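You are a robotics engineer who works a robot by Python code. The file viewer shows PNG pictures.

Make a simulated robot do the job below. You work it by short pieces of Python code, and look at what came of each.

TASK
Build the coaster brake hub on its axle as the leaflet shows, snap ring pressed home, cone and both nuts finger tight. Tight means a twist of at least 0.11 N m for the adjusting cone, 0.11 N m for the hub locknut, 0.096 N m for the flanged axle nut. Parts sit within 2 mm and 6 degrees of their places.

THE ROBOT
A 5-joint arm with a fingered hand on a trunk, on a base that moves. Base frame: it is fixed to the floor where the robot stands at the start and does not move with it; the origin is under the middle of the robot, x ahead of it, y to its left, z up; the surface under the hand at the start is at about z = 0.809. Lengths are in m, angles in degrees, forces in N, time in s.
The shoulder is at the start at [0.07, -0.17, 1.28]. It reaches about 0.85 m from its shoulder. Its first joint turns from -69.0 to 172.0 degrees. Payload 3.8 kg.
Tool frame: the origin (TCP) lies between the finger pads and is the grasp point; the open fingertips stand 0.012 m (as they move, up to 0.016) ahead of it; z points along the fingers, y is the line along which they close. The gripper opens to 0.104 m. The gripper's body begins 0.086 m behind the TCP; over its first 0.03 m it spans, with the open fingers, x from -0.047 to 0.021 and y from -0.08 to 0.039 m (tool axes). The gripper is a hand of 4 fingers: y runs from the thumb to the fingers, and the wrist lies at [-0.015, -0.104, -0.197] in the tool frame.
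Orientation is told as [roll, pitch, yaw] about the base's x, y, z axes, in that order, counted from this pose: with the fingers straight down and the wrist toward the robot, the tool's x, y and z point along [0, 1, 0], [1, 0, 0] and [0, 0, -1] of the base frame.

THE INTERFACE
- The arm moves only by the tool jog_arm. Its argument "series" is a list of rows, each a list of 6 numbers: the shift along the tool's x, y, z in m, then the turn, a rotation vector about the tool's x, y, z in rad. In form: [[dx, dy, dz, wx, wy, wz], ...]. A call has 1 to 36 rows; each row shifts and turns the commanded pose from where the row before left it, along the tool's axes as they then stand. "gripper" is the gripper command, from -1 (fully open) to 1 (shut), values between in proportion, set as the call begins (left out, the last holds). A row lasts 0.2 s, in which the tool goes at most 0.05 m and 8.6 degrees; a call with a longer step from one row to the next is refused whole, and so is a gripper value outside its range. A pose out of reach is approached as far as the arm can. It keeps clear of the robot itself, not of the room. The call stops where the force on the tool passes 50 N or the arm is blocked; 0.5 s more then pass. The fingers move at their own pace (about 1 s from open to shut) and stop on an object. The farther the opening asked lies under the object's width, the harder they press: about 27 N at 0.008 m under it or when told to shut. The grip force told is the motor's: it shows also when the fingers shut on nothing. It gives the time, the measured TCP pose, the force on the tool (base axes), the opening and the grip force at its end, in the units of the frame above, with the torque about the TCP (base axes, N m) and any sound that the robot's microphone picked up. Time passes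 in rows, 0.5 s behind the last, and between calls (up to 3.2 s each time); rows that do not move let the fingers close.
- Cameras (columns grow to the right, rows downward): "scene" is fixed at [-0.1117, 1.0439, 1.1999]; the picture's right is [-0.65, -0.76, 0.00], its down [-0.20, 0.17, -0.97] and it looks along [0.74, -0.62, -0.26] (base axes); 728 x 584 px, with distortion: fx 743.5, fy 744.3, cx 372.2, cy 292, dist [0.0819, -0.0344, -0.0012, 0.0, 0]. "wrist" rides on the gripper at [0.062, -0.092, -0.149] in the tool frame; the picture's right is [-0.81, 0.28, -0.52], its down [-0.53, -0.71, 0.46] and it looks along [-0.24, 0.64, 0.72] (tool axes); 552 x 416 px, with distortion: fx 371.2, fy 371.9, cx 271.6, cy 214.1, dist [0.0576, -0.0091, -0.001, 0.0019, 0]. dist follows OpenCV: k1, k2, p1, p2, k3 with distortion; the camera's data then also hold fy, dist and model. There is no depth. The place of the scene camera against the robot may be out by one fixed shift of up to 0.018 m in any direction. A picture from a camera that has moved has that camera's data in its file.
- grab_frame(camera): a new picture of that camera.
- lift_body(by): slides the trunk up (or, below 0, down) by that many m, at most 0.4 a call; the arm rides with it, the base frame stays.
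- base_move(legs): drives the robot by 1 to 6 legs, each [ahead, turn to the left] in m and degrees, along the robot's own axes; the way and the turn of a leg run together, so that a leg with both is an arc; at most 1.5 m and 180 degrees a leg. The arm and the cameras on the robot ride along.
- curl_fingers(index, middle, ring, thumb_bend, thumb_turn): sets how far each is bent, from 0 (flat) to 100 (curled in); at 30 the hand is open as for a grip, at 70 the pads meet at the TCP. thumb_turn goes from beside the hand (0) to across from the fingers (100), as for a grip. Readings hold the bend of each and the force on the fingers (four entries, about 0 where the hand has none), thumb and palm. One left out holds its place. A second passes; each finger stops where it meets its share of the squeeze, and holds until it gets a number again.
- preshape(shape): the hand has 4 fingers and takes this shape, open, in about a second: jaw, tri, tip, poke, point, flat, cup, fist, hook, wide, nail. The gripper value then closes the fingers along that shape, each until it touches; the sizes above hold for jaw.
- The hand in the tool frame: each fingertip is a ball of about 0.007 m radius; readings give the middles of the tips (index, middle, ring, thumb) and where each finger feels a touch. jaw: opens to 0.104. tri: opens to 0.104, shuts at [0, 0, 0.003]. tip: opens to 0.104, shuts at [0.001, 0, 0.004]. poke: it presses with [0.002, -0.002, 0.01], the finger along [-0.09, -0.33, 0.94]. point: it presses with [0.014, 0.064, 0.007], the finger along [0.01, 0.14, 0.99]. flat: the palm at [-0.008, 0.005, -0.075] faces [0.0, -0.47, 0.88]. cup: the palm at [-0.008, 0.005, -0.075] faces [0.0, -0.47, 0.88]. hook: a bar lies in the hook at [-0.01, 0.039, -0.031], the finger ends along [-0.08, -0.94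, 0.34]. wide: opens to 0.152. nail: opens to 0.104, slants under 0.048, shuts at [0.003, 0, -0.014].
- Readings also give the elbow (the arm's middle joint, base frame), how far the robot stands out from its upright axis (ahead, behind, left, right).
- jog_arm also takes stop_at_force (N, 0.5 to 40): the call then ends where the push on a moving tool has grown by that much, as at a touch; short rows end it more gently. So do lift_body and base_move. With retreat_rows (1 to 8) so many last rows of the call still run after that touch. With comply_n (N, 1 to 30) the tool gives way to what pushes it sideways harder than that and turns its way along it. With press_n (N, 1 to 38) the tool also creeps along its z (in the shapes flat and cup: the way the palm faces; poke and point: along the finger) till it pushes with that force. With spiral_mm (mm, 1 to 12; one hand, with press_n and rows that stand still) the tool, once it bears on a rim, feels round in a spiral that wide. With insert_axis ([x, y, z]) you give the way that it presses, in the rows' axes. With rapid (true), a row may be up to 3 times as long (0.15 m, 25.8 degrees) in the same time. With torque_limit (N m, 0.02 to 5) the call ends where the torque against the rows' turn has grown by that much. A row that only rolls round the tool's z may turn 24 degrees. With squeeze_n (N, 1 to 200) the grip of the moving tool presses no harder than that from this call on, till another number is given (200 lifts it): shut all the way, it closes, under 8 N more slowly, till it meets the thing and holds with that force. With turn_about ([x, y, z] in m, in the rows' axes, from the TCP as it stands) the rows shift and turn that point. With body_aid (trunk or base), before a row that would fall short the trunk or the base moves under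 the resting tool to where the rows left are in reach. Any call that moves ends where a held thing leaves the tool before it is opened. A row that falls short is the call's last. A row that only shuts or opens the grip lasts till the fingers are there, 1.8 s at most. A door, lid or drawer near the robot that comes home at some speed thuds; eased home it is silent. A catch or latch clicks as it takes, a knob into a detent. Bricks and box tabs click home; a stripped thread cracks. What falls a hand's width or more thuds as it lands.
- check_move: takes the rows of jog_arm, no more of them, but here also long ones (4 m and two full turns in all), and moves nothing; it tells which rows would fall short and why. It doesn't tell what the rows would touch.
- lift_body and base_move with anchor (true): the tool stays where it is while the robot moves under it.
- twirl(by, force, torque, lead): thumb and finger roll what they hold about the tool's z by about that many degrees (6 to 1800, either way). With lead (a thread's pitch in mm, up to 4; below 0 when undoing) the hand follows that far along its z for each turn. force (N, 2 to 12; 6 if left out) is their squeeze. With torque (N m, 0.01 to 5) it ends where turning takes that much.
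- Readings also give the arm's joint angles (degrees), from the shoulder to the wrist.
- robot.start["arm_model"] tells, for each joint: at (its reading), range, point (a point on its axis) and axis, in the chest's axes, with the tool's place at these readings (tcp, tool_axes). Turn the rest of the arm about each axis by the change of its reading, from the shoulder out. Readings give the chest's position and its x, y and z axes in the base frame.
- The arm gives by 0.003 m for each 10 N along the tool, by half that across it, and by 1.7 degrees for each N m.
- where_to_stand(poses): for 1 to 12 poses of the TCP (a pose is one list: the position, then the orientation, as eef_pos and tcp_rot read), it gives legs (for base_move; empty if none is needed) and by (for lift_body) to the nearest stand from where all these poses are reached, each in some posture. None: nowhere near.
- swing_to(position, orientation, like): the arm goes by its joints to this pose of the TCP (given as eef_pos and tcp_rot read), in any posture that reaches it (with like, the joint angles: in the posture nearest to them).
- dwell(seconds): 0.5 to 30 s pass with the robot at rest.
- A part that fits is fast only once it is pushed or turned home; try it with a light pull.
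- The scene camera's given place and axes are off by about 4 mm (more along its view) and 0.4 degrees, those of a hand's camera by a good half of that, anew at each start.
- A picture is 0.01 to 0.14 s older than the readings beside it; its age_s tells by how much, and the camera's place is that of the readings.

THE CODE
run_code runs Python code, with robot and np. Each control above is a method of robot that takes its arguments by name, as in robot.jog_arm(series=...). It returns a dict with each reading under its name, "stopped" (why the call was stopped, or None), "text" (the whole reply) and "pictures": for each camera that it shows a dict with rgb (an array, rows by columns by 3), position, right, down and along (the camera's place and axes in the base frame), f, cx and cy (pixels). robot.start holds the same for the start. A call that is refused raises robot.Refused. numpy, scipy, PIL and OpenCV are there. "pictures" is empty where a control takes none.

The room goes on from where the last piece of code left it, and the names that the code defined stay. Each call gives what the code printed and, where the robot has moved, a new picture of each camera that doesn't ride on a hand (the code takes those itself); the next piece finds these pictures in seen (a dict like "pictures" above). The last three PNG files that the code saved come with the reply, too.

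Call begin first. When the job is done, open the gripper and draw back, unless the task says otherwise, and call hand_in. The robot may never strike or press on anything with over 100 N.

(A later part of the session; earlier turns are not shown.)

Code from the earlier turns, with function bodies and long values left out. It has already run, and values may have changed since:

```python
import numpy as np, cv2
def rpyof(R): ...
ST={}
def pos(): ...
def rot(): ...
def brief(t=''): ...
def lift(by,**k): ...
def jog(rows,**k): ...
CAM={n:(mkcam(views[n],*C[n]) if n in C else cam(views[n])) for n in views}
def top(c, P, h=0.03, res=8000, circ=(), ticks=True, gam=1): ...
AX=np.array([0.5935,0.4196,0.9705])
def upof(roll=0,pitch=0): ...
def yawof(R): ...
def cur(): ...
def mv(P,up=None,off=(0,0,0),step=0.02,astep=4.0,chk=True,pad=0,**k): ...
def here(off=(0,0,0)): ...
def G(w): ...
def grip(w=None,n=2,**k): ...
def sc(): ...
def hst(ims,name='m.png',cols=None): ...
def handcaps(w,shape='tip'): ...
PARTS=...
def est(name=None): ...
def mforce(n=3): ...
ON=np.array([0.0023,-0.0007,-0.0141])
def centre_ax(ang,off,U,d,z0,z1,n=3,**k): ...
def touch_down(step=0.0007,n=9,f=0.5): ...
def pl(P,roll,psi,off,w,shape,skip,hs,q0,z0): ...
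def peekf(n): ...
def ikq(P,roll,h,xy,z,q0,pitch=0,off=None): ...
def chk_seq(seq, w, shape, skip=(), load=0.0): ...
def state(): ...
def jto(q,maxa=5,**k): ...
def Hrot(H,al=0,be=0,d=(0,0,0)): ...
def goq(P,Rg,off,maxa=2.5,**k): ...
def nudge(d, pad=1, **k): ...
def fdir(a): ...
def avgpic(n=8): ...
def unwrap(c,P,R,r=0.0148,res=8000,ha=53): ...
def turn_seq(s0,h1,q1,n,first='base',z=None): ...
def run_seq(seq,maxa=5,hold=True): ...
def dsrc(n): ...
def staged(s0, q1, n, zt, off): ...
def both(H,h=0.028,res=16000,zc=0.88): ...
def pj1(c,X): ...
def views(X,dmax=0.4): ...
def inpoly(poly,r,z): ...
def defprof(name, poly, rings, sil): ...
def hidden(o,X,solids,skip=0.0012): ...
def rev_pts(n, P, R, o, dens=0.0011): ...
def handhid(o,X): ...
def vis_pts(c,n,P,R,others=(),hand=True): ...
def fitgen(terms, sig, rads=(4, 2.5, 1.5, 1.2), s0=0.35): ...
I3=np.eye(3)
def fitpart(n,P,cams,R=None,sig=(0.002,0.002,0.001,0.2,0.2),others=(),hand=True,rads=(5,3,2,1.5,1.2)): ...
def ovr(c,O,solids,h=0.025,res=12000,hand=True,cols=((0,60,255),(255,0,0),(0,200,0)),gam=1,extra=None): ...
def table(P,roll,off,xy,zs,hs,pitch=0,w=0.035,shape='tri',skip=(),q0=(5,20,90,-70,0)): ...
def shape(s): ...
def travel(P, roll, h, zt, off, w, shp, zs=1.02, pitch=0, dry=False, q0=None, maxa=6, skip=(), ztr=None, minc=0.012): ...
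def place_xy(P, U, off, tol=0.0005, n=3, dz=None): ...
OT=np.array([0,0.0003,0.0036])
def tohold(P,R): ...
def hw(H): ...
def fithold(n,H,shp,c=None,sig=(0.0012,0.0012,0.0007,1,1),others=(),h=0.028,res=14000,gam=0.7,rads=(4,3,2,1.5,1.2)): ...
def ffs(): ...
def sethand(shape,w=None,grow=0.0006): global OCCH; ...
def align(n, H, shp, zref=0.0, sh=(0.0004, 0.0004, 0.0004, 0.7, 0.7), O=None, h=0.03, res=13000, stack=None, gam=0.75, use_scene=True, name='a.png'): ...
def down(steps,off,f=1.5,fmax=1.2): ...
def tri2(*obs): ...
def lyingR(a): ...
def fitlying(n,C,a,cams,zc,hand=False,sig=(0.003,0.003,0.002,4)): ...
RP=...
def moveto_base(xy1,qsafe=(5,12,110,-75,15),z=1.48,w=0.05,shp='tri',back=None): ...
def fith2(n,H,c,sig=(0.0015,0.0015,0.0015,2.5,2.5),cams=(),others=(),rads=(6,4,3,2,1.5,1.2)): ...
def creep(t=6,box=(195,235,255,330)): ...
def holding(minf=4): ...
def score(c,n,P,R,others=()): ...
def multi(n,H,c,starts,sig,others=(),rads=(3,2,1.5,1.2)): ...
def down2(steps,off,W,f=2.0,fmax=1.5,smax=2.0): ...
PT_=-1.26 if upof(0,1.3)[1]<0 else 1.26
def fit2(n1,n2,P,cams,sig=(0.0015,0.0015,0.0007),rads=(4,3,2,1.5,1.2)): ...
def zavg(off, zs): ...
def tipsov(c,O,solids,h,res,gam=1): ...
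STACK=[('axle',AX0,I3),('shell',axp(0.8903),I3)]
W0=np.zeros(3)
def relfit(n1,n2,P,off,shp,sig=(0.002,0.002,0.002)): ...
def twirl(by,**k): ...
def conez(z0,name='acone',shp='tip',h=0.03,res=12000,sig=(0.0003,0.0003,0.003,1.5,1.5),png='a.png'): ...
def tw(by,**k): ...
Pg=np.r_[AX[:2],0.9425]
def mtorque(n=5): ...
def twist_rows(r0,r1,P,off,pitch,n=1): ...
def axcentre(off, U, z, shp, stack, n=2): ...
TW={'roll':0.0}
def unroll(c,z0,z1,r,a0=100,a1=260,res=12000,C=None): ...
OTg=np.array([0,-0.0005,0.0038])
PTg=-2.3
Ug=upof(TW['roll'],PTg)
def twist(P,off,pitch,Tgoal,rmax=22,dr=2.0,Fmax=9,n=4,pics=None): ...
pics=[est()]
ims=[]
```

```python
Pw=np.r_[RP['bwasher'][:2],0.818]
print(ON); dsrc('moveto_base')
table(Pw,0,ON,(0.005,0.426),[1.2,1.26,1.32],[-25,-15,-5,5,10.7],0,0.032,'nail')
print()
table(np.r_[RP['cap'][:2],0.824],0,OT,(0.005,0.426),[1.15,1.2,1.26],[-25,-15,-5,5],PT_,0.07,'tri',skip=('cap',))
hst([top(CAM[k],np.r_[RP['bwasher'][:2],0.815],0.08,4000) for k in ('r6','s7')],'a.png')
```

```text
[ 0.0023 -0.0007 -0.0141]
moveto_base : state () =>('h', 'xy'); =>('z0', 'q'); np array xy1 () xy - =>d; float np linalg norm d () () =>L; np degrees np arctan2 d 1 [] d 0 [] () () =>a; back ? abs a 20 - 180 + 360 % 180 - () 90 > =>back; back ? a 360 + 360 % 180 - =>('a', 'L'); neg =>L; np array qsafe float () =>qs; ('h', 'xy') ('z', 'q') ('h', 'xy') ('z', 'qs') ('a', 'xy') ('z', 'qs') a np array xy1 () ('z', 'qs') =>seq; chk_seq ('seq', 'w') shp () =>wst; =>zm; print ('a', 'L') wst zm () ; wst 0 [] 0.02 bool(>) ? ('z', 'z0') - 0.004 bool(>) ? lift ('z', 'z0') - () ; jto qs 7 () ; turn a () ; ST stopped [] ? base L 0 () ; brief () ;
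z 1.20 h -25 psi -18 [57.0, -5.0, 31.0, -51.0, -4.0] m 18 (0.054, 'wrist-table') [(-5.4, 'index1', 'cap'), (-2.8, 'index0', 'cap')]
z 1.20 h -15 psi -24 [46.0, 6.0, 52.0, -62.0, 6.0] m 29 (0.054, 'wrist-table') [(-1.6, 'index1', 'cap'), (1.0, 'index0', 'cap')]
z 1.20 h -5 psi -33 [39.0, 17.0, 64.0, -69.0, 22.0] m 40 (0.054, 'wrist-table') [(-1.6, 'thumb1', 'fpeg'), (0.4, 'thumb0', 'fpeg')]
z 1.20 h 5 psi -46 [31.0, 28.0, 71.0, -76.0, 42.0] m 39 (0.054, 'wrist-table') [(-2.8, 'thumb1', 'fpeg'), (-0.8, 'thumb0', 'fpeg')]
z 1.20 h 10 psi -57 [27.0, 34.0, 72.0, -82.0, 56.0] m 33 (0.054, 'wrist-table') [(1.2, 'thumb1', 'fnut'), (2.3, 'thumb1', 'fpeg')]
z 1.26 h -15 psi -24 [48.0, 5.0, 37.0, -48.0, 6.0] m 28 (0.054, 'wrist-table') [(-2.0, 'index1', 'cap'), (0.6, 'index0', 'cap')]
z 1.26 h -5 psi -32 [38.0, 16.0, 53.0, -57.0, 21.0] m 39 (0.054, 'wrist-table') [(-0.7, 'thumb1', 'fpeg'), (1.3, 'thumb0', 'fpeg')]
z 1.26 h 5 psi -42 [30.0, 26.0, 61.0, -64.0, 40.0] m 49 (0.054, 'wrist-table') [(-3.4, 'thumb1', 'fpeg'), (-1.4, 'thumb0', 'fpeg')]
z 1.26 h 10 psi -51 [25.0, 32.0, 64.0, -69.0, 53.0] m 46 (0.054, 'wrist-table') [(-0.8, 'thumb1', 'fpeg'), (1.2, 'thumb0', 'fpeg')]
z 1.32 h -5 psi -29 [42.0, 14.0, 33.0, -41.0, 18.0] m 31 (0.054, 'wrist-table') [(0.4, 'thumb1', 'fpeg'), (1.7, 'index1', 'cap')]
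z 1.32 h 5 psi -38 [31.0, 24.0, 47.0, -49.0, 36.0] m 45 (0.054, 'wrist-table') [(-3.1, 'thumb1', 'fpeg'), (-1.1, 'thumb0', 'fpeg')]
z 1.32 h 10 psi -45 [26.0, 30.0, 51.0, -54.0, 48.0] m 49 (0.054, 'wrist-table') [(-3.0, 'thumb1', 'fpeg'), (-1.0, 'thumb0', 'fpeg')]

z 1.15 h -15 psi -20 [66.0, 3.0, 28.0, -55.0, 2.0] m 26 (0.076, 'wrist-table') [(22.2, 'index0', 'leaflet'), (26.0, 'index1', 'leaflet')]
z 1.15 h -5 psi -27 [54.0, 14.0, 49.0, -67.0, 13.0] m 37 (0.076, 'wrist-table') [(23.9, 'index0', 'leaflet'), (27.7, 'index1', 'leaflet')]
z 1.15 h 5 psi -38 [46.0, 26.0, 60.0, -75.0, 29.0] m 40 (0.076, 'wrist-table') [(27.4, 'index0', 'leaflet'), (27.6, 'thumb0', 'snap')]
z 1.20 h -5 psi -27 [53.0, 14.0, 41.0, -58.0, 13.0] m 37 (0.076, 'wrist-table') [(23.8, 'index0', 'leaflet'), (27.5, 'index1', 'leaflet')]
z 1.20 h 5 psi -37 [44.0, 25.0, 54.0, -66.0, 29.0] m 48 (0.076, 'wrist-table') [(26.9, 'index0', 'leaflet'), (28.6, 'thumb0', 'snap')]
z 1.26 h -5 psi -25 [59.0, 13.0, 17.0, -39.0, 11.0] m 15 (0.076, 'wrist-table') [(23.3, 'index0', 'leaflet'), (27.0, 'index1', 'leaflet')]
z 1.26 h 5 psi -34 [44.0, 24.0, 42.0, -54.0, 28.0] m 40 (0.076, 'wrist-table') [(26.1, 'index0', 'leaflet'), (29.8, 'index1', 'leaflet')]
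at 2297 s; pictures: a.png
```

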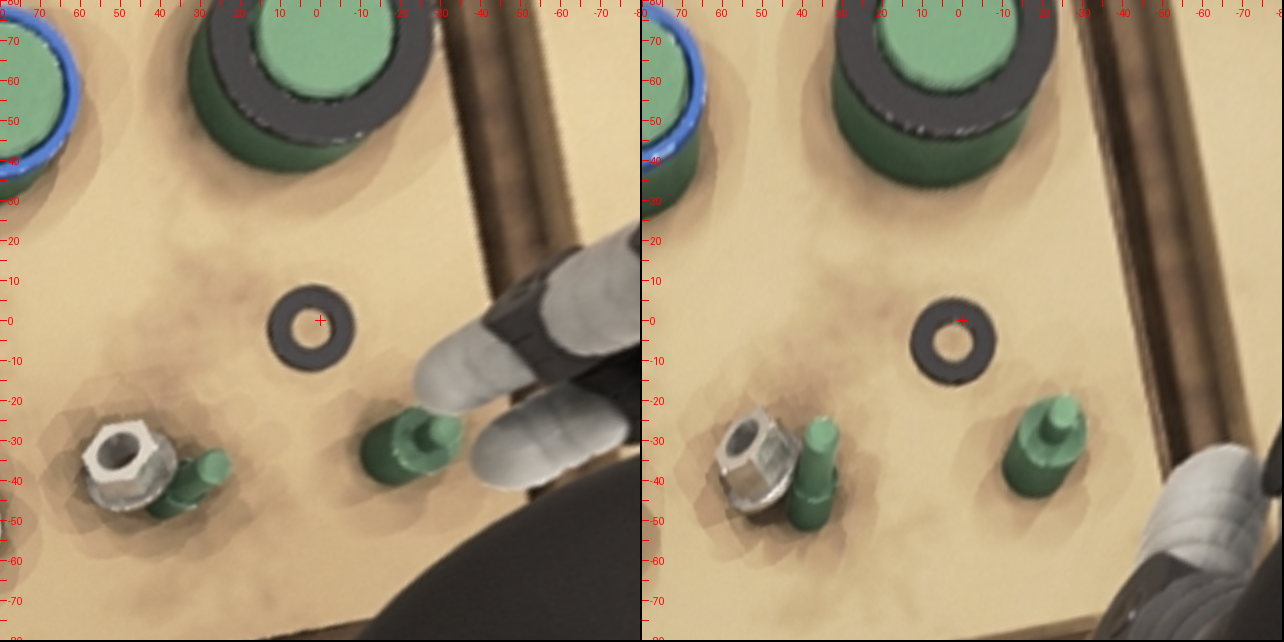

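```python
for r_ in handcaps(0.032,'nail'): print(r_[0],np.round(np.array(r_[1])*1e3,1),np.round(np.array(r_[2])*1e3,1),r_[3])
dsrc('handclear'); dsrc('tri2')
def toppt(c,P,h,res,u,v):
    return np.array([P[0]+h-v/res,P[1]+h-u/res,P[2]])
Pt=np.r_[RP['bwasher'][:2],0.815]
def tritop(a,b):
    return tri2(*[(k,)+tuple(pj1(CAM[k],toppt(CAM[k],Pt,0.08,4000,u,v))) for k,u,v in (a,b)])
print('wpeg top',tritop(('r6',445,430),('s7',1065-642,407)))
print('fpeg top',tritop(('r6',213,466),('s7',822-642,433)))
print('washer',tritop(('r6',311,328),('s7',953-642,341)))
```

```text
index0 [  2.  23. -14.] [  3.  40. -19.] 0.0072
thumb0 [  2. -23. -15.] [  2. -45. -21.] 0.008
index1 [  3.  40. -19.] [  8.  51. -40.] 0.008
thumb1 [  2. -45. -21.] [  2. -45. -55.] 0.01
index2 [  8.  51. -40.] [ 12.  37. -78.] 0.009
thumb2 [  2. -45. -55.] [  4. -25. -90.] 0.019
middle0 [ -9.  -4. -50.] [ -9.   2. -33.] 0.008
middle1 [ -9.   2. -33.] [ -9.  30. -32.] 0.008
middle2 [ -9.  30. -32.] [ -9.  37. -78.] 0.009
ring0 [-26.  -4. -50.] [-26.   2. -33.] 0.008
ring1 [-26.   2. -33.] [-26.  30. -32.] 0.008
ring2 [-26.  30. -32.] [-26.  37. -78.] 0.009
palm [-33.  35. -82.] [ -23.1  -35.  -118. ] 0.016
palm [-12.  35. -82.] [  -8.4  -35.  -118. ] 0.016
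palm [  9.  35. -82.] [   6.3  -35.  -118. ] 0.016
handclear : =>out; handcaps ('w', 'shape') () =>('n', 'a'); =>('b', 'r'); t np array a () np array b () np array a () - np linspace 0 1 10 () None None None [] * + R T @ + =>P; obs items () =>k; =>('x', 'y'); =>rr; =>zt; ('k', 'skip') ? np hypot np maximum np hypot P None None 0 [] x - P None None 1 [] y - () rr - 0 () np maximum P None None 2 [] zt - 0 () () min () r - =>d; out append round float d () 1000.0 * 1 () ('n', 'k') () ; ; out append round float P LP - n_ @ min () r - () 1000.0 * 1 () n leaflet () ; ; sorted out () None 3 ret
tri2 : np zeros (3, 3) () =>A; np zeros 3 () =>b; obs =>('k', 'u'); =>v; isinstance k str () ? CAM k [] k =>c; np array c position [] () =>o; onz ('c', 'u') v 0.8 () o - =>('d', 'd'); np linalg norm d () /= =>d; I3 np outer ('d', 'd') () - =>('M', 'A'); M += =>('A', 'b'); ('M', 'o') @ += =>b; ; np linalg solve ('A', 'b') () ret
wpeg top [0.6148 0.0042 0.829 ]
fpeg top [0.6044 0.0617 0.8348]
washer [0.647  0.0244 0.8106]
at 2297 s; pictures: none, as the robot has not moved
```

```python
PARTS['fpeg']=(0.6044,0.0617,0.0038,0.835); PARTS['fpeg_b']=(0.6044,0.0617,0.0058,0.823)
PARTS['wpeg']=(0.6148,0.0042,0.0038,0.829); PARTS['wpeg_b']=(0.6148,0.0042,0.008,0.823)
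RP['bwasher']=np.array([0.6472,0.0243,0.8108])
Pw=np.r_[RP['bwasher'][:2],0.8165]
table(Pw,0,ON,(0.005,0.426),[1.22,1.26],[-12,-10,-8,-6],0,0.029,'nail')
shape('nail'); grip(0.029,n=3); print(ST['fingertips'],ST['opening'])
travel(np.r_[Pw[:2],0.865],0,-9,1.29,ON,0.029,'nail',zs=1.0,pitch=0,dry=True);
```

```text
z 1.22 h -12 psi -26 [44.0, 9.0, 52.0, -60.0, 10.0] m 32 (0.052, 'wrist-table') [(-0.2, 'index1', 'cap'), (3.1, 'index0', 'cap')]
z 1.22 h -10 psi -28 [42.0, 11.0, 55.0, -61.0, 13.0] m 34 (0.052, 'wrist-table') [(0.9, 'index1', 'cap'), (2.4, 'thumb1', 'fpeg_b')]
z 1.22 h -8 psi -30 [40.0, 13.0, 57.0, -63.0, 17.0] m 36 (0.052, 'wrist-table') [(1.5, 'thumb1', 'fpeg_b'), (2.1, 'index1', 'cap')]
z 1.22 h -6 psi -32 [39.0, 15.0, 59.0, -64.0, 20.0] m 38 (0.052, 'wrist-table') [(0.6, 'thumb1', 'fpeg_b'), (2.2, 'thumb1', 'fpeg')]
z 1.26 h -12 psi -26 [45.0, 8.0, 43.0, -51.0, 10.0] m 31 (0.052, 'wrist-table') [(-0.6, 'index1', 'cap'), (2.8, 'index0', 'cap')]
z 1.26 h -10 psi -27 [43.0, 10.0, 46.0, -53.0, 13.0] m 33 (0.052, 'wrist-table') [(0.3, 'index1', 'cap'), (2.8, 'thumb1', 'fpeg_b')]
z 1.26 h -8 psi -29 [41.0, 12.0, 49.0, -54.0, 16.0] m 35 (0.052, 'wrist-table') [(1.4, 'index1', 'cap'), (2.0, 'thumb1', 'fpeg_b')]
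z 1.26 h -6 psi -31 [39.0, 15.0, 51.0, -56.0, 19.0] m 38 (0.052, 'wrist-table') [(1.1, 'thumb1', 'fpeg_b'), (2.6, 'index1', 'cap')]
[[0.0019, 0.0204, -0.0136], [-0.0088, -0.004, -0.0483], [-0.0253, -0.0077, -0.055], [0.0021, -0.0226, -0.0148]] 0.0289
travel (0.0399, (39.9, 'thumb0', 'axle'), (0.123, 'wrist-axle'), [0.593, 0.42, 1.001]) 0.995 psi -28.2 q [41.0, 11.0, 52.0, -58.0, 14.0] end (0.0296, (29.6, 'thumb1', 'fpeg'), (0.101, 'wrist-table'))
at 2300 s; pictures: scene
```

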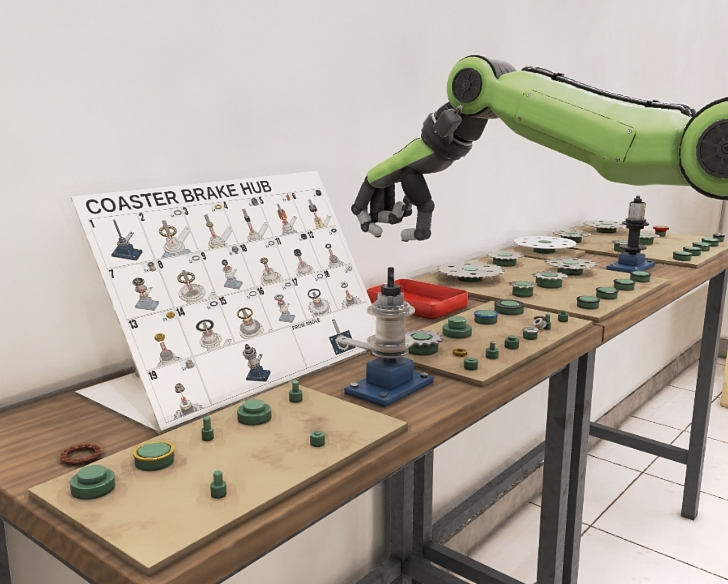

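```python
defprof('bwasher',[[5.1,-1.5],[10.8,-1.5],[10.8,0],[5.1,0]],[[10.8,0],[5.1,0],[10.8,-1.5]],[])
U0=upof(0,0)
travel(np.r_[Pw[:2],0.865],0,-8.5,1.29,ON,0.029,'nail',zs=1.0,pitch=0)
c=place_xy(np.r_[Pw[:2],0.865],U0,ON); CAM['bw1']=c; print(here(ON),rpyof(rot()))
sethand('nail')
P,R=fitpart('bwasher',np.r_[RP['bwasher'][:2],0.811],[c],sig=(0.004,0.004,0.0002,0.01,0.01))
hst([tipsov(c,P,[('bwasher',P,R)],0.07,6000)],'a.png')
```

```text
travel (0.0399, (39.9, 'thumb0', 'axle'), (0.123, 'wrist-axle'), [0.593, 0.42, 1.001]) 0.995 psi -28.6 q [41.0, 12.0, 53.0, -58.0, 15.0] end (0.0295, (29.5, 'thumb1', 'fpeg'), (0.101, 'wrist-table'))
 t 2308.7 p [0.6454, 0.0245, 0.8517] rpy [0.1, 0.3, -28.7] F [-0.8, -0.8, 0.6] T [0.01, -0.01, -0.02] op 0.0293 g 0.0 q [40.6, 11.8, 53.3, -58.6, 15.3] base [0.0026, 0.4241, -8.6] cz 1.2904
[0.6475 0.0244 0.8652] [  0.   -0.2 -28.5]
bwasher [0.647  0.0245 0.8111] d [-0.2  0.2  0.1] sd [0.08 0.11 0.19] tilt [-0. -0.]
at 2309 s; pictures: scene, a.png
```

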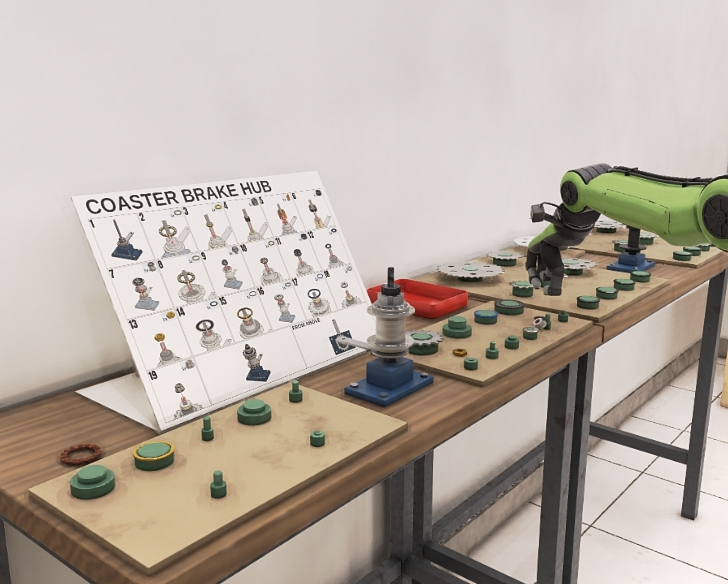

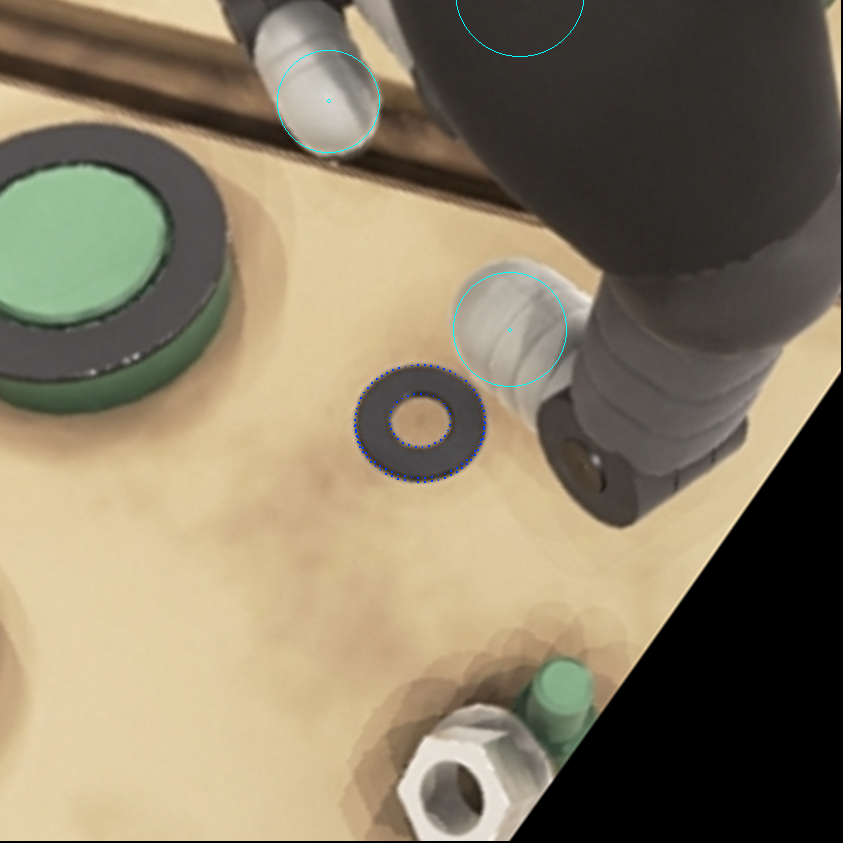

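```python
m=zavg(ON,[0.015,0.008,0.006,0.004])
c=est(); sethand('nail')
P,R=fitpart('bwasher',np.r_[RP['bwasher'][:2],0.811+here(ON)[2]-m[2]],[c],sig=(0.004,0.004,0.0002,0.01,0.01))
print(cur()[1].T@(P-here(ON))*1e3, (P-here(ON))*1e3)
s_=sc()
hst([tipsov(c,P,[('bwasher',P,R)],0.065,6000),tipsov(s_,P+[0,0,0.01],[('bwasher',P,R)],0.065,6000)],'a.png')
```

```text
avg [0.6477 0.0241 0.8324] [0.3 0.5 0.3]
bwasher [0.6474 0.0248 0.8108] d [0.2 0.5 0. ] sd [0.1  0.13 0.2 ] tilt [-0.  0.]
[ 0.5795 -0.9549 21.3665] [ -0.5007   0.9389 -21.3692]
at 2314 s; pictures: scene, a.png
```

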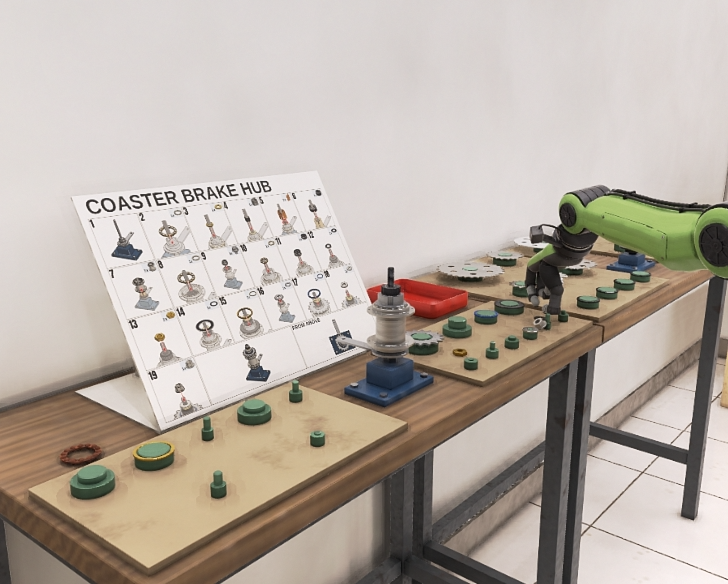

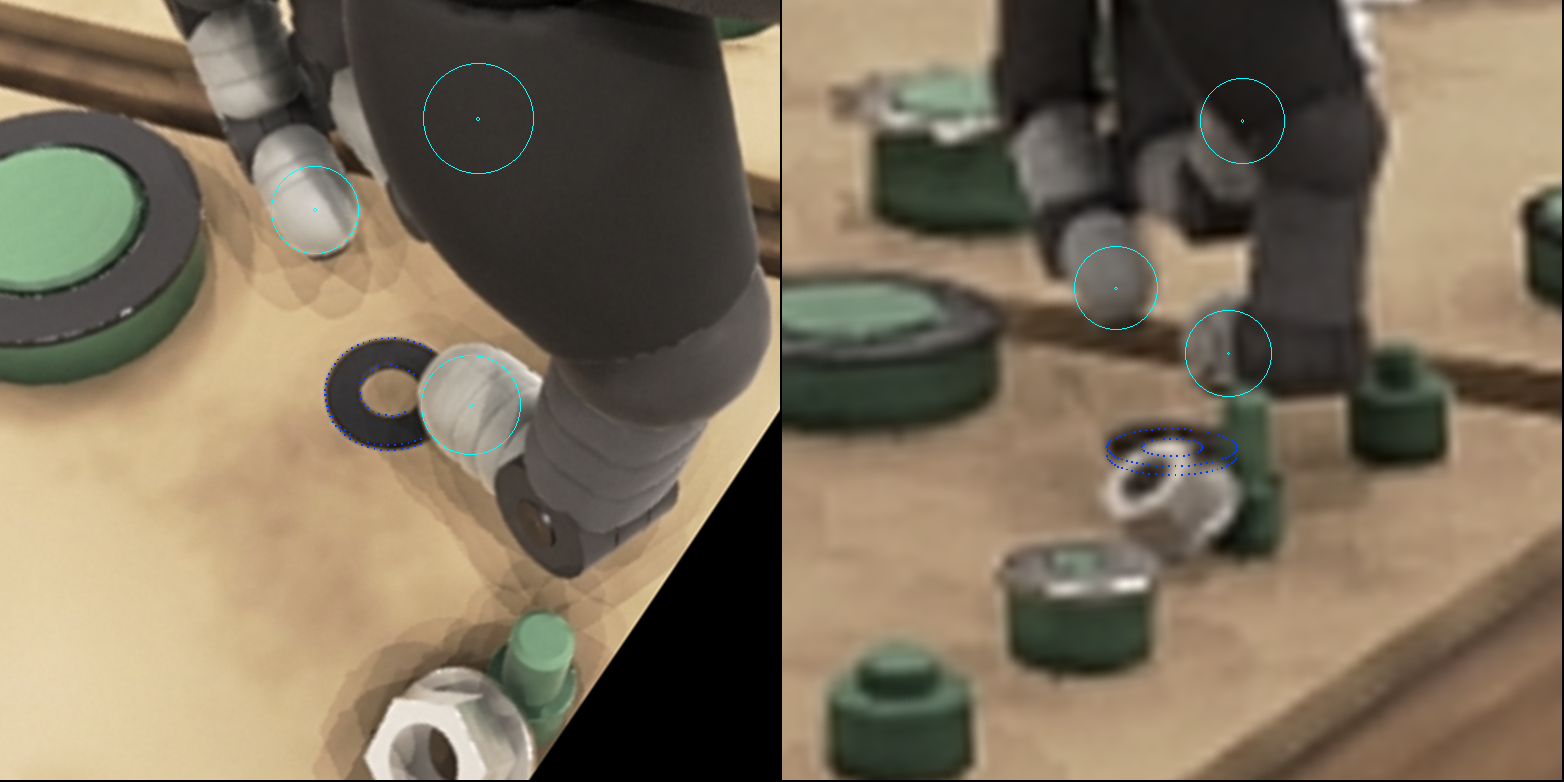

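```python
nudge(cur()[1]@np.array([0.0006,-0.0004,0]))
m=zavg(ON,[0.005,0.004,0.003])
c=est(); sethand('nail')
P,R=fitpart('bwasher',np.r_[RP['bwasher'][:2],0.811+here(ON)[2]-m[2]],[c],sig=(0.004,0.004,0.0002,0.01,0.01))
print(cur()[1].T@(P-here(ON))*1e3, (P-here(ON))*1e3, mforce(), ST['finger forces'],ST['fingertips'])
s_=sc()
hst([tipsov(c,P,[('bwasher',P,R)],0.065,6000),tipsov(s_,P+[0,0,0.01],[('bwasher',P,R)],0.065,6000)],'a.png')
```

```text
avg [0.6475 0.0247 0.8205] [0.5 0.6 0.2]
bwasher [0.6466 0.0248 0.8112] d [-0.6  0.5  0. ] sd [0.1  0.14 0.19] tilt [-0.  0.]
[-0.0682 -0.6519  9.4621] [-0.5761  0.2396 -9.4642] [-0.08  0.13 -0.13] [0.1, 0.0, 0.0, 0.0, 0.0, 0.0] [[0.0024, 0.0221, -0.0142], [-0.0088, -0.004, -0.0483], [-0.0253, -0.0077, -0.055], [0.0023, -0.0224, -0.0145]]
at 2318 s; pictures: scene, a.png
```

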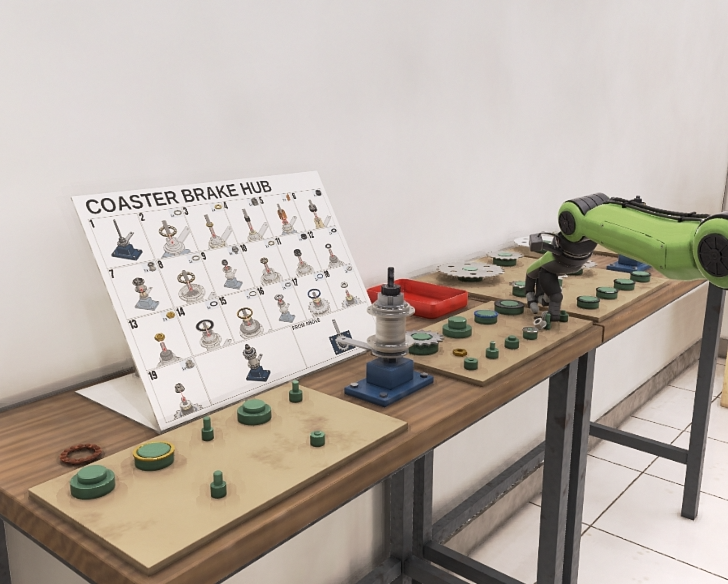

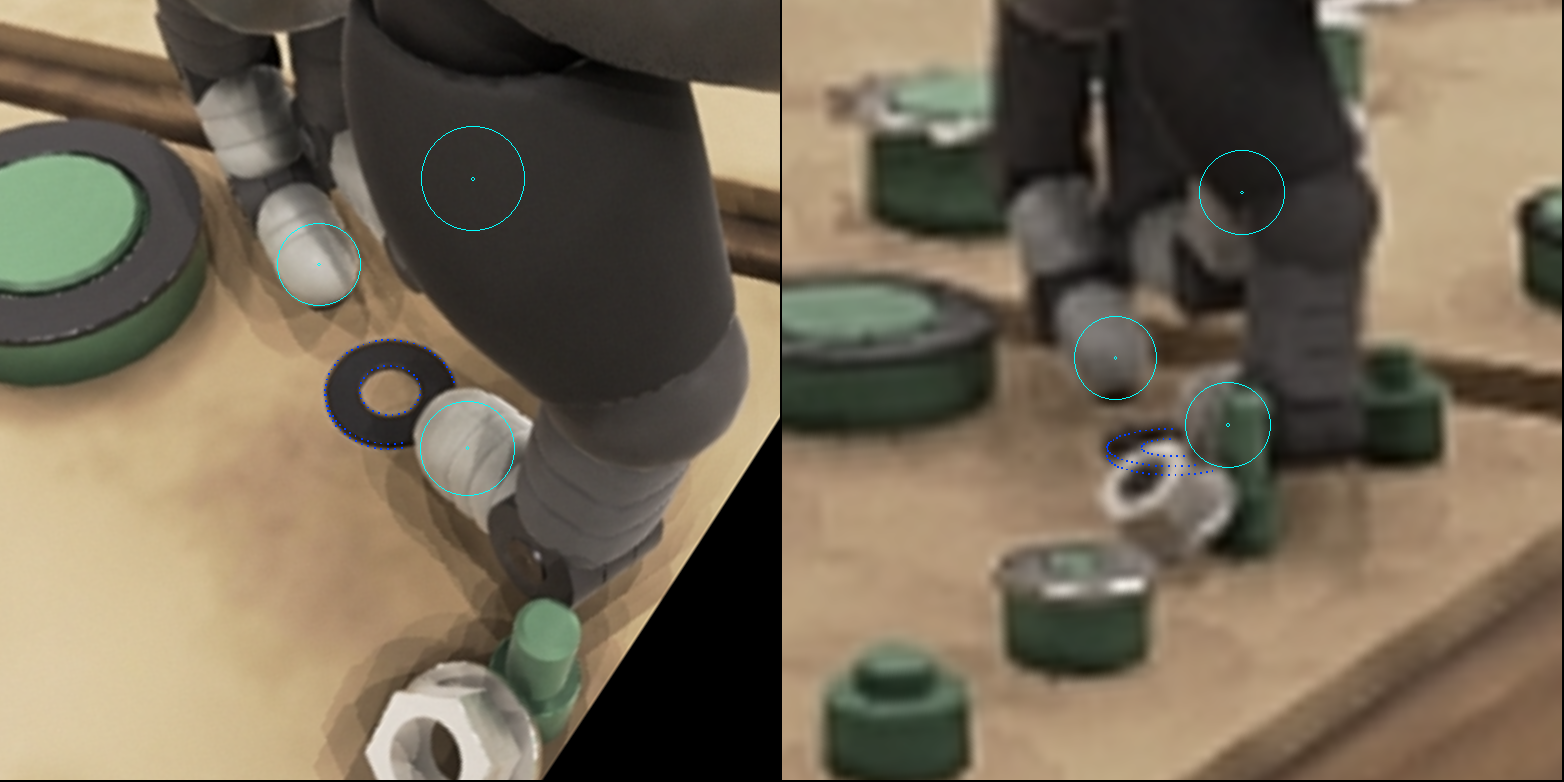

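```python
down([0.002,0.001,0.001,0.001,0.001],ON,f=2,fmax=1.0)
jog([[0]*6]*4,press_n=3); brief(); print(ST['finger forces'],ST.get('touch'))
jog([[0]*6]*8,gripper=1.0,squeeze_n=5,press_n=3); brief(); print(ST['finger forces'],ST.get('touch'),ST['fingertips'])
c=est(); a1=ovr(c,P,[],0.035,10000)
lift(0.004); print(ST['finger forces'],ST['opening']); lift(0.008); brief(); print(ST['finger forces'],ST.get('touch'),ST['fingertips'])
c=est(); s_=sc(); O=here(ON)
hst([a1,ovr(c,O-[0,0,0.005],[],0.035,10000)],'a.png')
```

```text
[0.6476 0.0245 0.8189] [ 0.1  -0.02 -0.01] [0.0, 0.1, 0.0, 0.0, 0.0, 0.0] 
[0.6462 0.0242 0.818 ] [-0.06 -0.01  0.08] [0.1, 0.0, 0.0, 0.1, 0.0, 0.1] 
[0.6464 0.0254 0.816 ] [-0.06  0.12  0.09] [0.2, 0.0, 0.0, 0.1, 0.0, 0.0] 
[0.6465 0.0252 0.8156] [0.18 0.24 1.3 ] [1.8, 0.0, 0.0, 0.0, 0.0, 0.0] 
 t 2325.0 p [0.646, 0.023, 0.8016] rpy [0.3, -0.5, -28.7] F [-1.1, 0.0, 2.6] T [-0.02, -0.05, -0.01] op 0.0296 g 0.1 q [40.5, 11.8, 52.7, -57.5, 15.2] base [0.0026, 0.4241, -8.6] cz 1.2419
[2.7, 0.1, 0.0, 0.0, 0.0, 0.1] [[0.0066, 0.0182, -0.0062], None, None, None]
 t 2327.6 p [0.6455, 0.0229, 0.8018] rpy [0.2, -0.4, -28.7] F [-0.4, -0.3, 1.8] T [0.03, -0.05, 0.01] op 0.016 g 4.7 q [40.5, 11.8, 52.9, -57.7, 15.2] base [0.0026, 0.4241, -8.6] cz 1.2419
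[6.3, 0.0, 0.0, 0.0, 4.9, 0.0] [[0.001, 0.0111, -0.0077], None, None, [0.0003, -0.0122, -0.0074]] [[0.0028, 0.0139, -0.0137], [-0.0088, -0.0029, -0.057], [-0.0244, -0.0058, -0.0635], [0.0025, -0.0176, -0.0153]]
[4.2, 0.1, 0.0, 0.1, 4.2, 0.1] 0.016
 t 2329.1 p [0.6462, 0.0236, 0.812] rpy [0.2, -0.3, -28.7] F [-0.3, -0.9, 0.6] T [-0.03, 0.0, -0.01] op 0.016 g 4.7 q [40.7, 11.9, 53.0, -58.0, 15.2] base [0.0026, 0.4241, -8.6] cz 1.2504
[4.3, 0.1, 0.0, 0.0, 4.2, 0.1] [[0.0002, 0.0105, -0.0077], None, None, [0.0005, -0.0122, -0.0065]] [[0.004, 0.0146, -0.0131], [-0.0088, -0.0029, -0.057], [-0.0244, -0.0058, -0.0635], [0.0025, -0.0176, -0.0153]]
at 2329 s; pictures: scene, a.png
```

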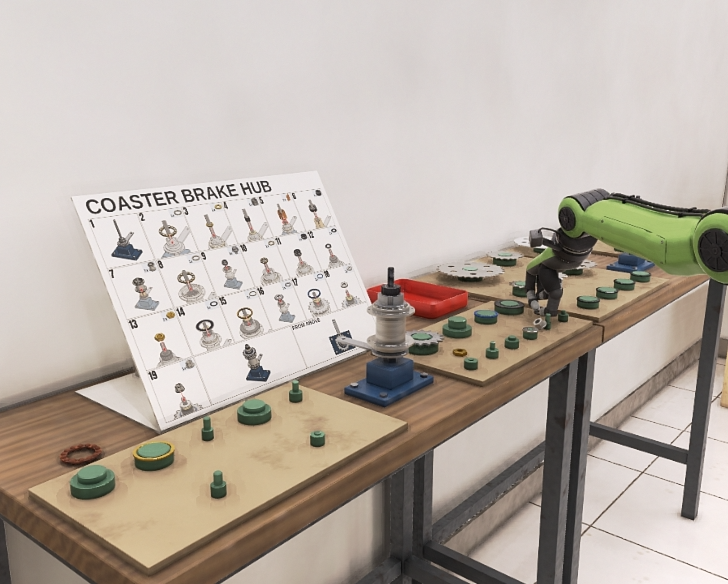

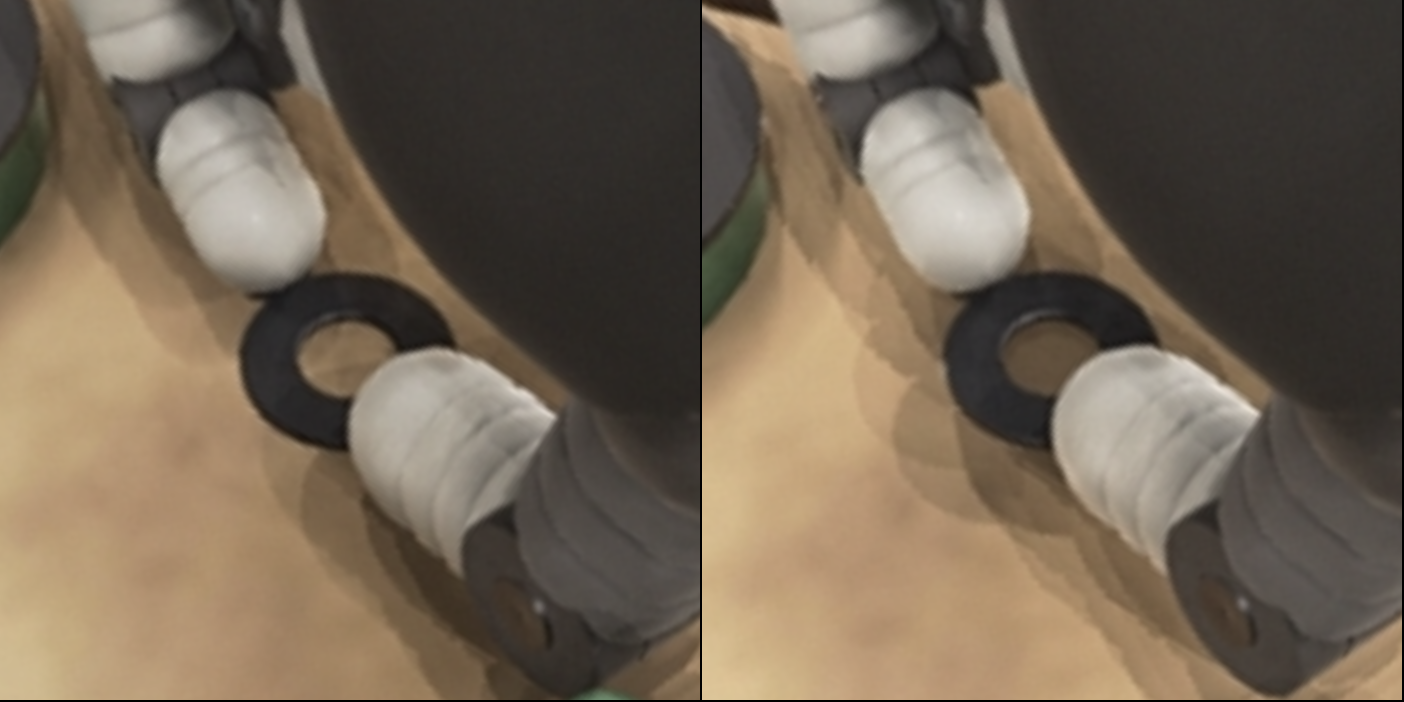

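```python
lift(0.03); c=est(); sethand('nail')
HW_=(np.array([0.0015,-0.0006,-0.008]),np.diag([1.,-1,-1]))
HW_=fith2('bwasher',HW_,c,(0.002,0.001,0.0006,4,3))
P_,R_=hw(HW_)
a=tipsov(c,P_,[('bwasher',P_,R_)],0.03,10000)
OW=HW_[0].copy()
UW=upof(8,0)
Pa=np.r_[AX[:2],0.985]
travel(Pa,8,12,1.44,OW,0.018,'nail',zs=1.0,pitch=0)
c=place_xy(Pa,UW,OW); print(c['n'],here(OW))
e=align('bwasher',HW_,'nail',0,h=0.035,res=10000)
print(ST['finger forces']); hst([a],'b.png')
```

```text
hold [ 2.2 -0.3 -8.1] axis [ 0.014  0.002 -1.   ] sd [0.2  0.38 0.52] [1.37 1.05]
travel (0.03, (30.0, 'thumb0', 'axle'), (0.115, 'wrist-axle'), [0.594, 0.419, 0.992]) 0.989 psi 4.8 q [15.0, -2.0, 91.0, -68.0, 10.0] end (0.0161, (16.1, 'thumb0', 'axle'), (0.101, 'wrist-axle'))
 t 2340.0 p [0.5952, 0.42, 0.9777] rpy [8.0, -0.3, 4.8] F [0.3, -0.2, 0.4] T [0.0, -0.01, 0.0] op 0.0159 g 4.7 q [15.1, -2.0, 90.7, -67.9, 9.9] base [0.0045, 0.4241, 12.5] cz 1.4417
57 [0.5939 0.4196 0.9857]
n 57 off [ 0.4  -0.04] z 0.9858 dhold [-0.2  0.1  0.1] cam [ 0.2 -0.1 -0.1] axis [ 0.6 -7.1]
[4.1, 0.0, 0.0, 0.1, 4.0, 0.0]
at 2342 s; pictures: scene, a.png, b.png
```

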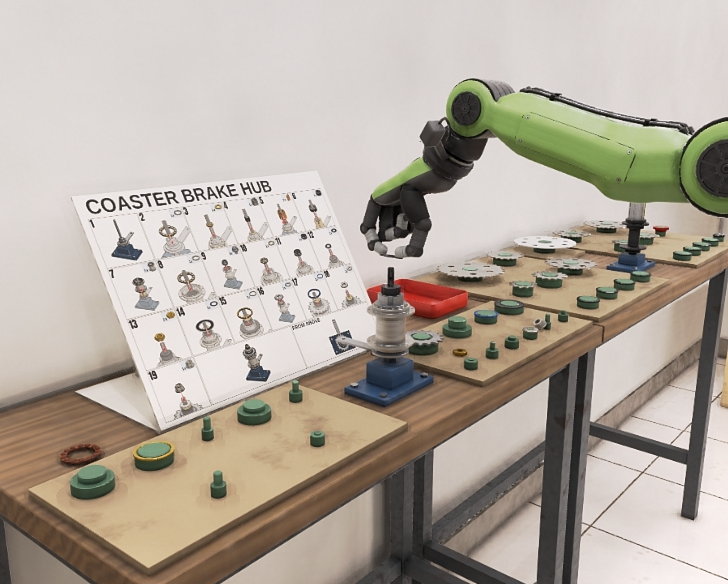

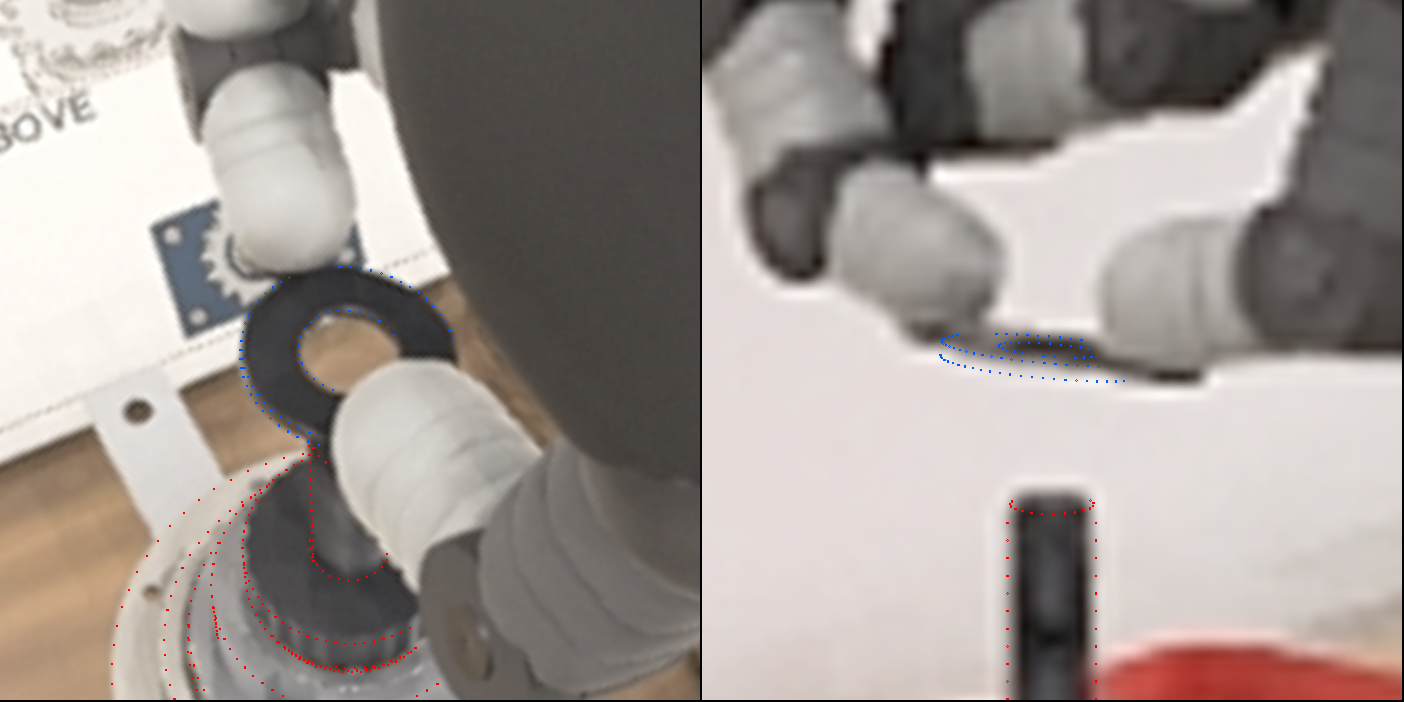

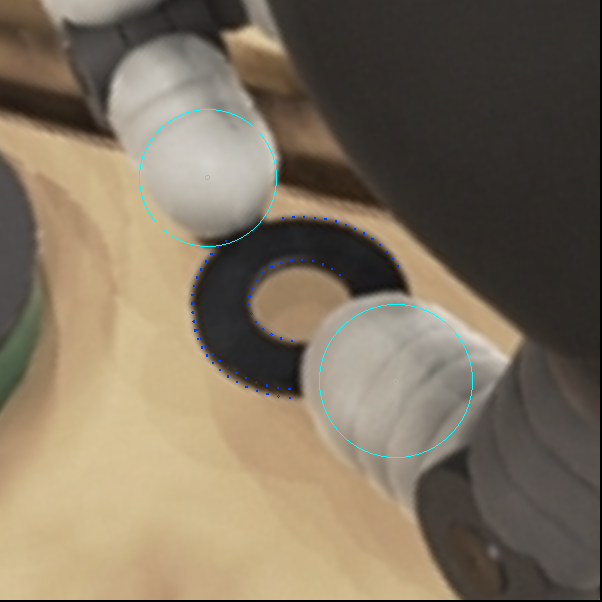

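```python
nudge([-0.0003,0,0])
down2([0.009,0.003,0.002,0.002,0.003,0.006,0.006],OW,W0,f=2.0,fmax=1.2)
e=align('bwasher',HW_,'nail',0,h=0.035,res=10000)
print(ST['finger forces'],ST.get('touch'))
```

```text
[0.5941 0.4188 0.9772] [-0.08  0.46 -0.04] [4.1, 0.0, 0.0, 0.0, 4.1, 0.1] 
[0.5938 0.4197 0.9746] [ 0.05 -0.05 -0.01] [4.1, 0.1, 0.1, 0.0, 4.1, 0.0] 
[0.5937 0.419  0.9727] [0.17 0.06 0.04] [2.9, 0.0, 0.0, 0.0, 2.8, 0.0] 
[0.5939 0.4183 0.9695] [ 0.13  0.25 -0.07] [2.9, 0.1, 0.0, 0.0, 2.8, 0.0] 
[0.5932 0.4195 0.9671] [0.02 0.09 0.43] [2.9, 0.0, 0.1, 0.1, 2.8, 0.0] 
STOPPED: the force on the tool changed by as much as was asked; the commanded pose is now the measured one
[0.5936 0.4195 0.9644] [ 0.19  0.   -0.43] [2.9, 0.1, 0.0, 0.0, 2.6, 0.0] the force on the tool changed by as much as was asked; the commanded pose is now the measured one
n 53 off [ 0.7  -0.57] z 0.9629 dhold [ 0.1  0.2 -0.3] cam [ 0.3 -0.3 -0.3] axis [ 1.5 -8.3]
[2.9, 0.1, 0.0, 0.0, 2.6, 0.0] [[0.002, 0.0101, -0.0069], None, None, [0.0025, -0.0119, -0.007]]
at 2352 s; pictures: scene, a.png
```

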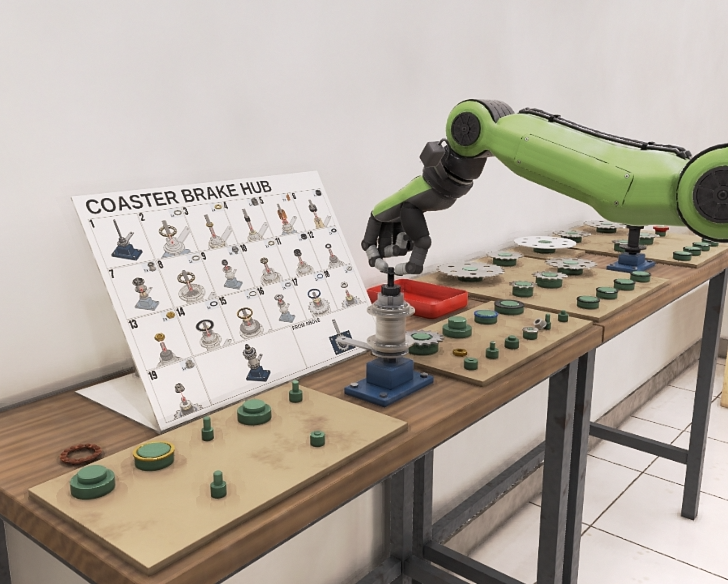

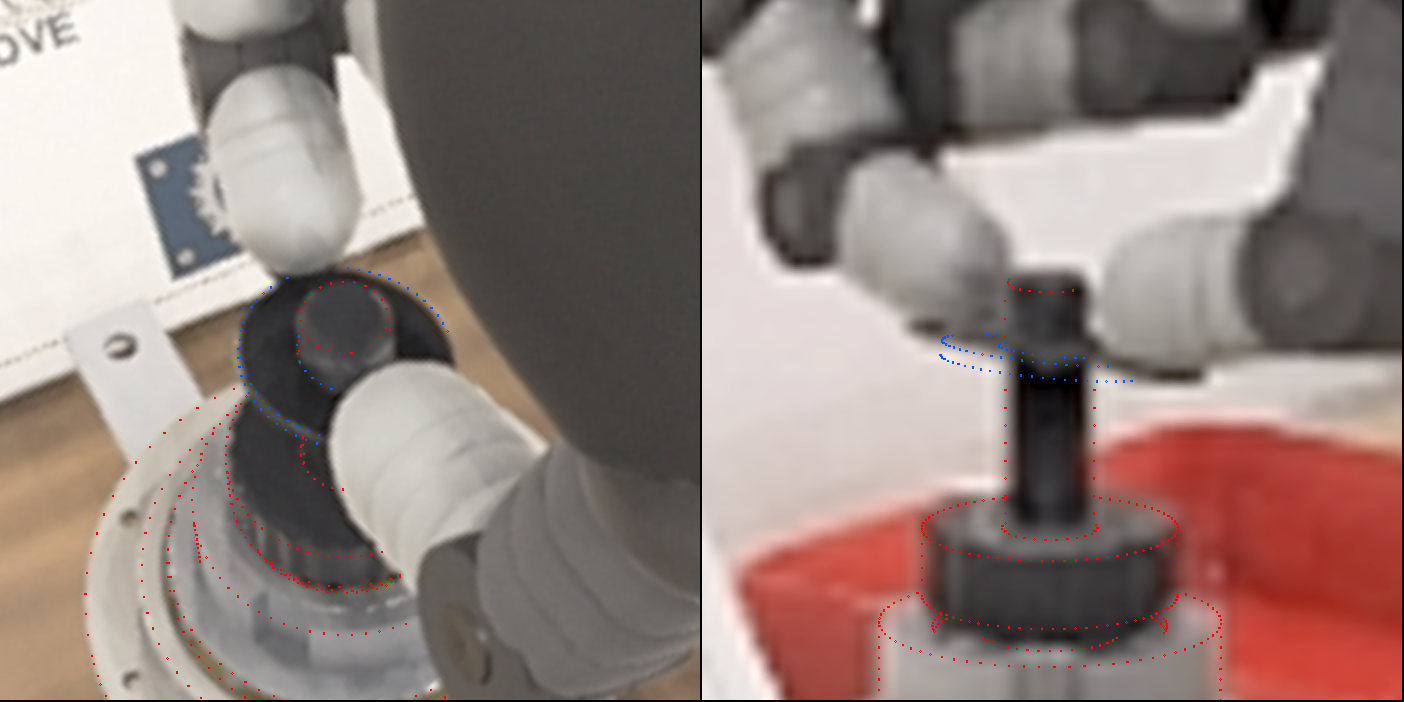

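```python
down2([0.005,0.004,0.003,0.0015,0.001],OW,W0,f=2.5,fmax=1.0)
print(ST['finger forces'],ST.get('touch'))
e=align('bwasher',HW_,'nail',0,h=0.035,res=10000)
```

```text
[0.5938 0.4191 0.9585] [0.16 0.07 0.18] [3.4, 0.0, 0.0, 0.0, 3.0, 0.0] 
[0.5934 0.4194 0.9554] [ 0.08 -0.1  -0.15] [3.3, 0.0, 0.0, 0.1, 3.3, 0.0] 
[0.5942 0.419  0.9522] [-0.1   0.01  0.  ] [3.3, 0.0, 0.0, 0.0, 3.4, 0.1] 
[0.5936 0.4201 0.9507] [ 0.17 -0.06  0.35] [3.3, 0.0, 0.0, 0.0, 3.3, 0.0] 
[0.5941 0.4199 0.9488] [ 0.4  -0.14 -0.21] [3.3, 0.0, 0.0, 0.0, 3.0, 0.1] 
[3.3, 0.0, 0.0, 0.0, 3.0, 0.1] [[0.0006, 0.0102, -0.0076], None, None, [0.0013, -0.0116, -0.0069]]
n 47 off [ 0.46 -0.64] z 0.9496 dhold [0.1 0.  0.2] cam [ 0.1 -0.4 -0.1] axis [ 0.9 -7.8]
at 2359 s; pictures: scene, a.png
```

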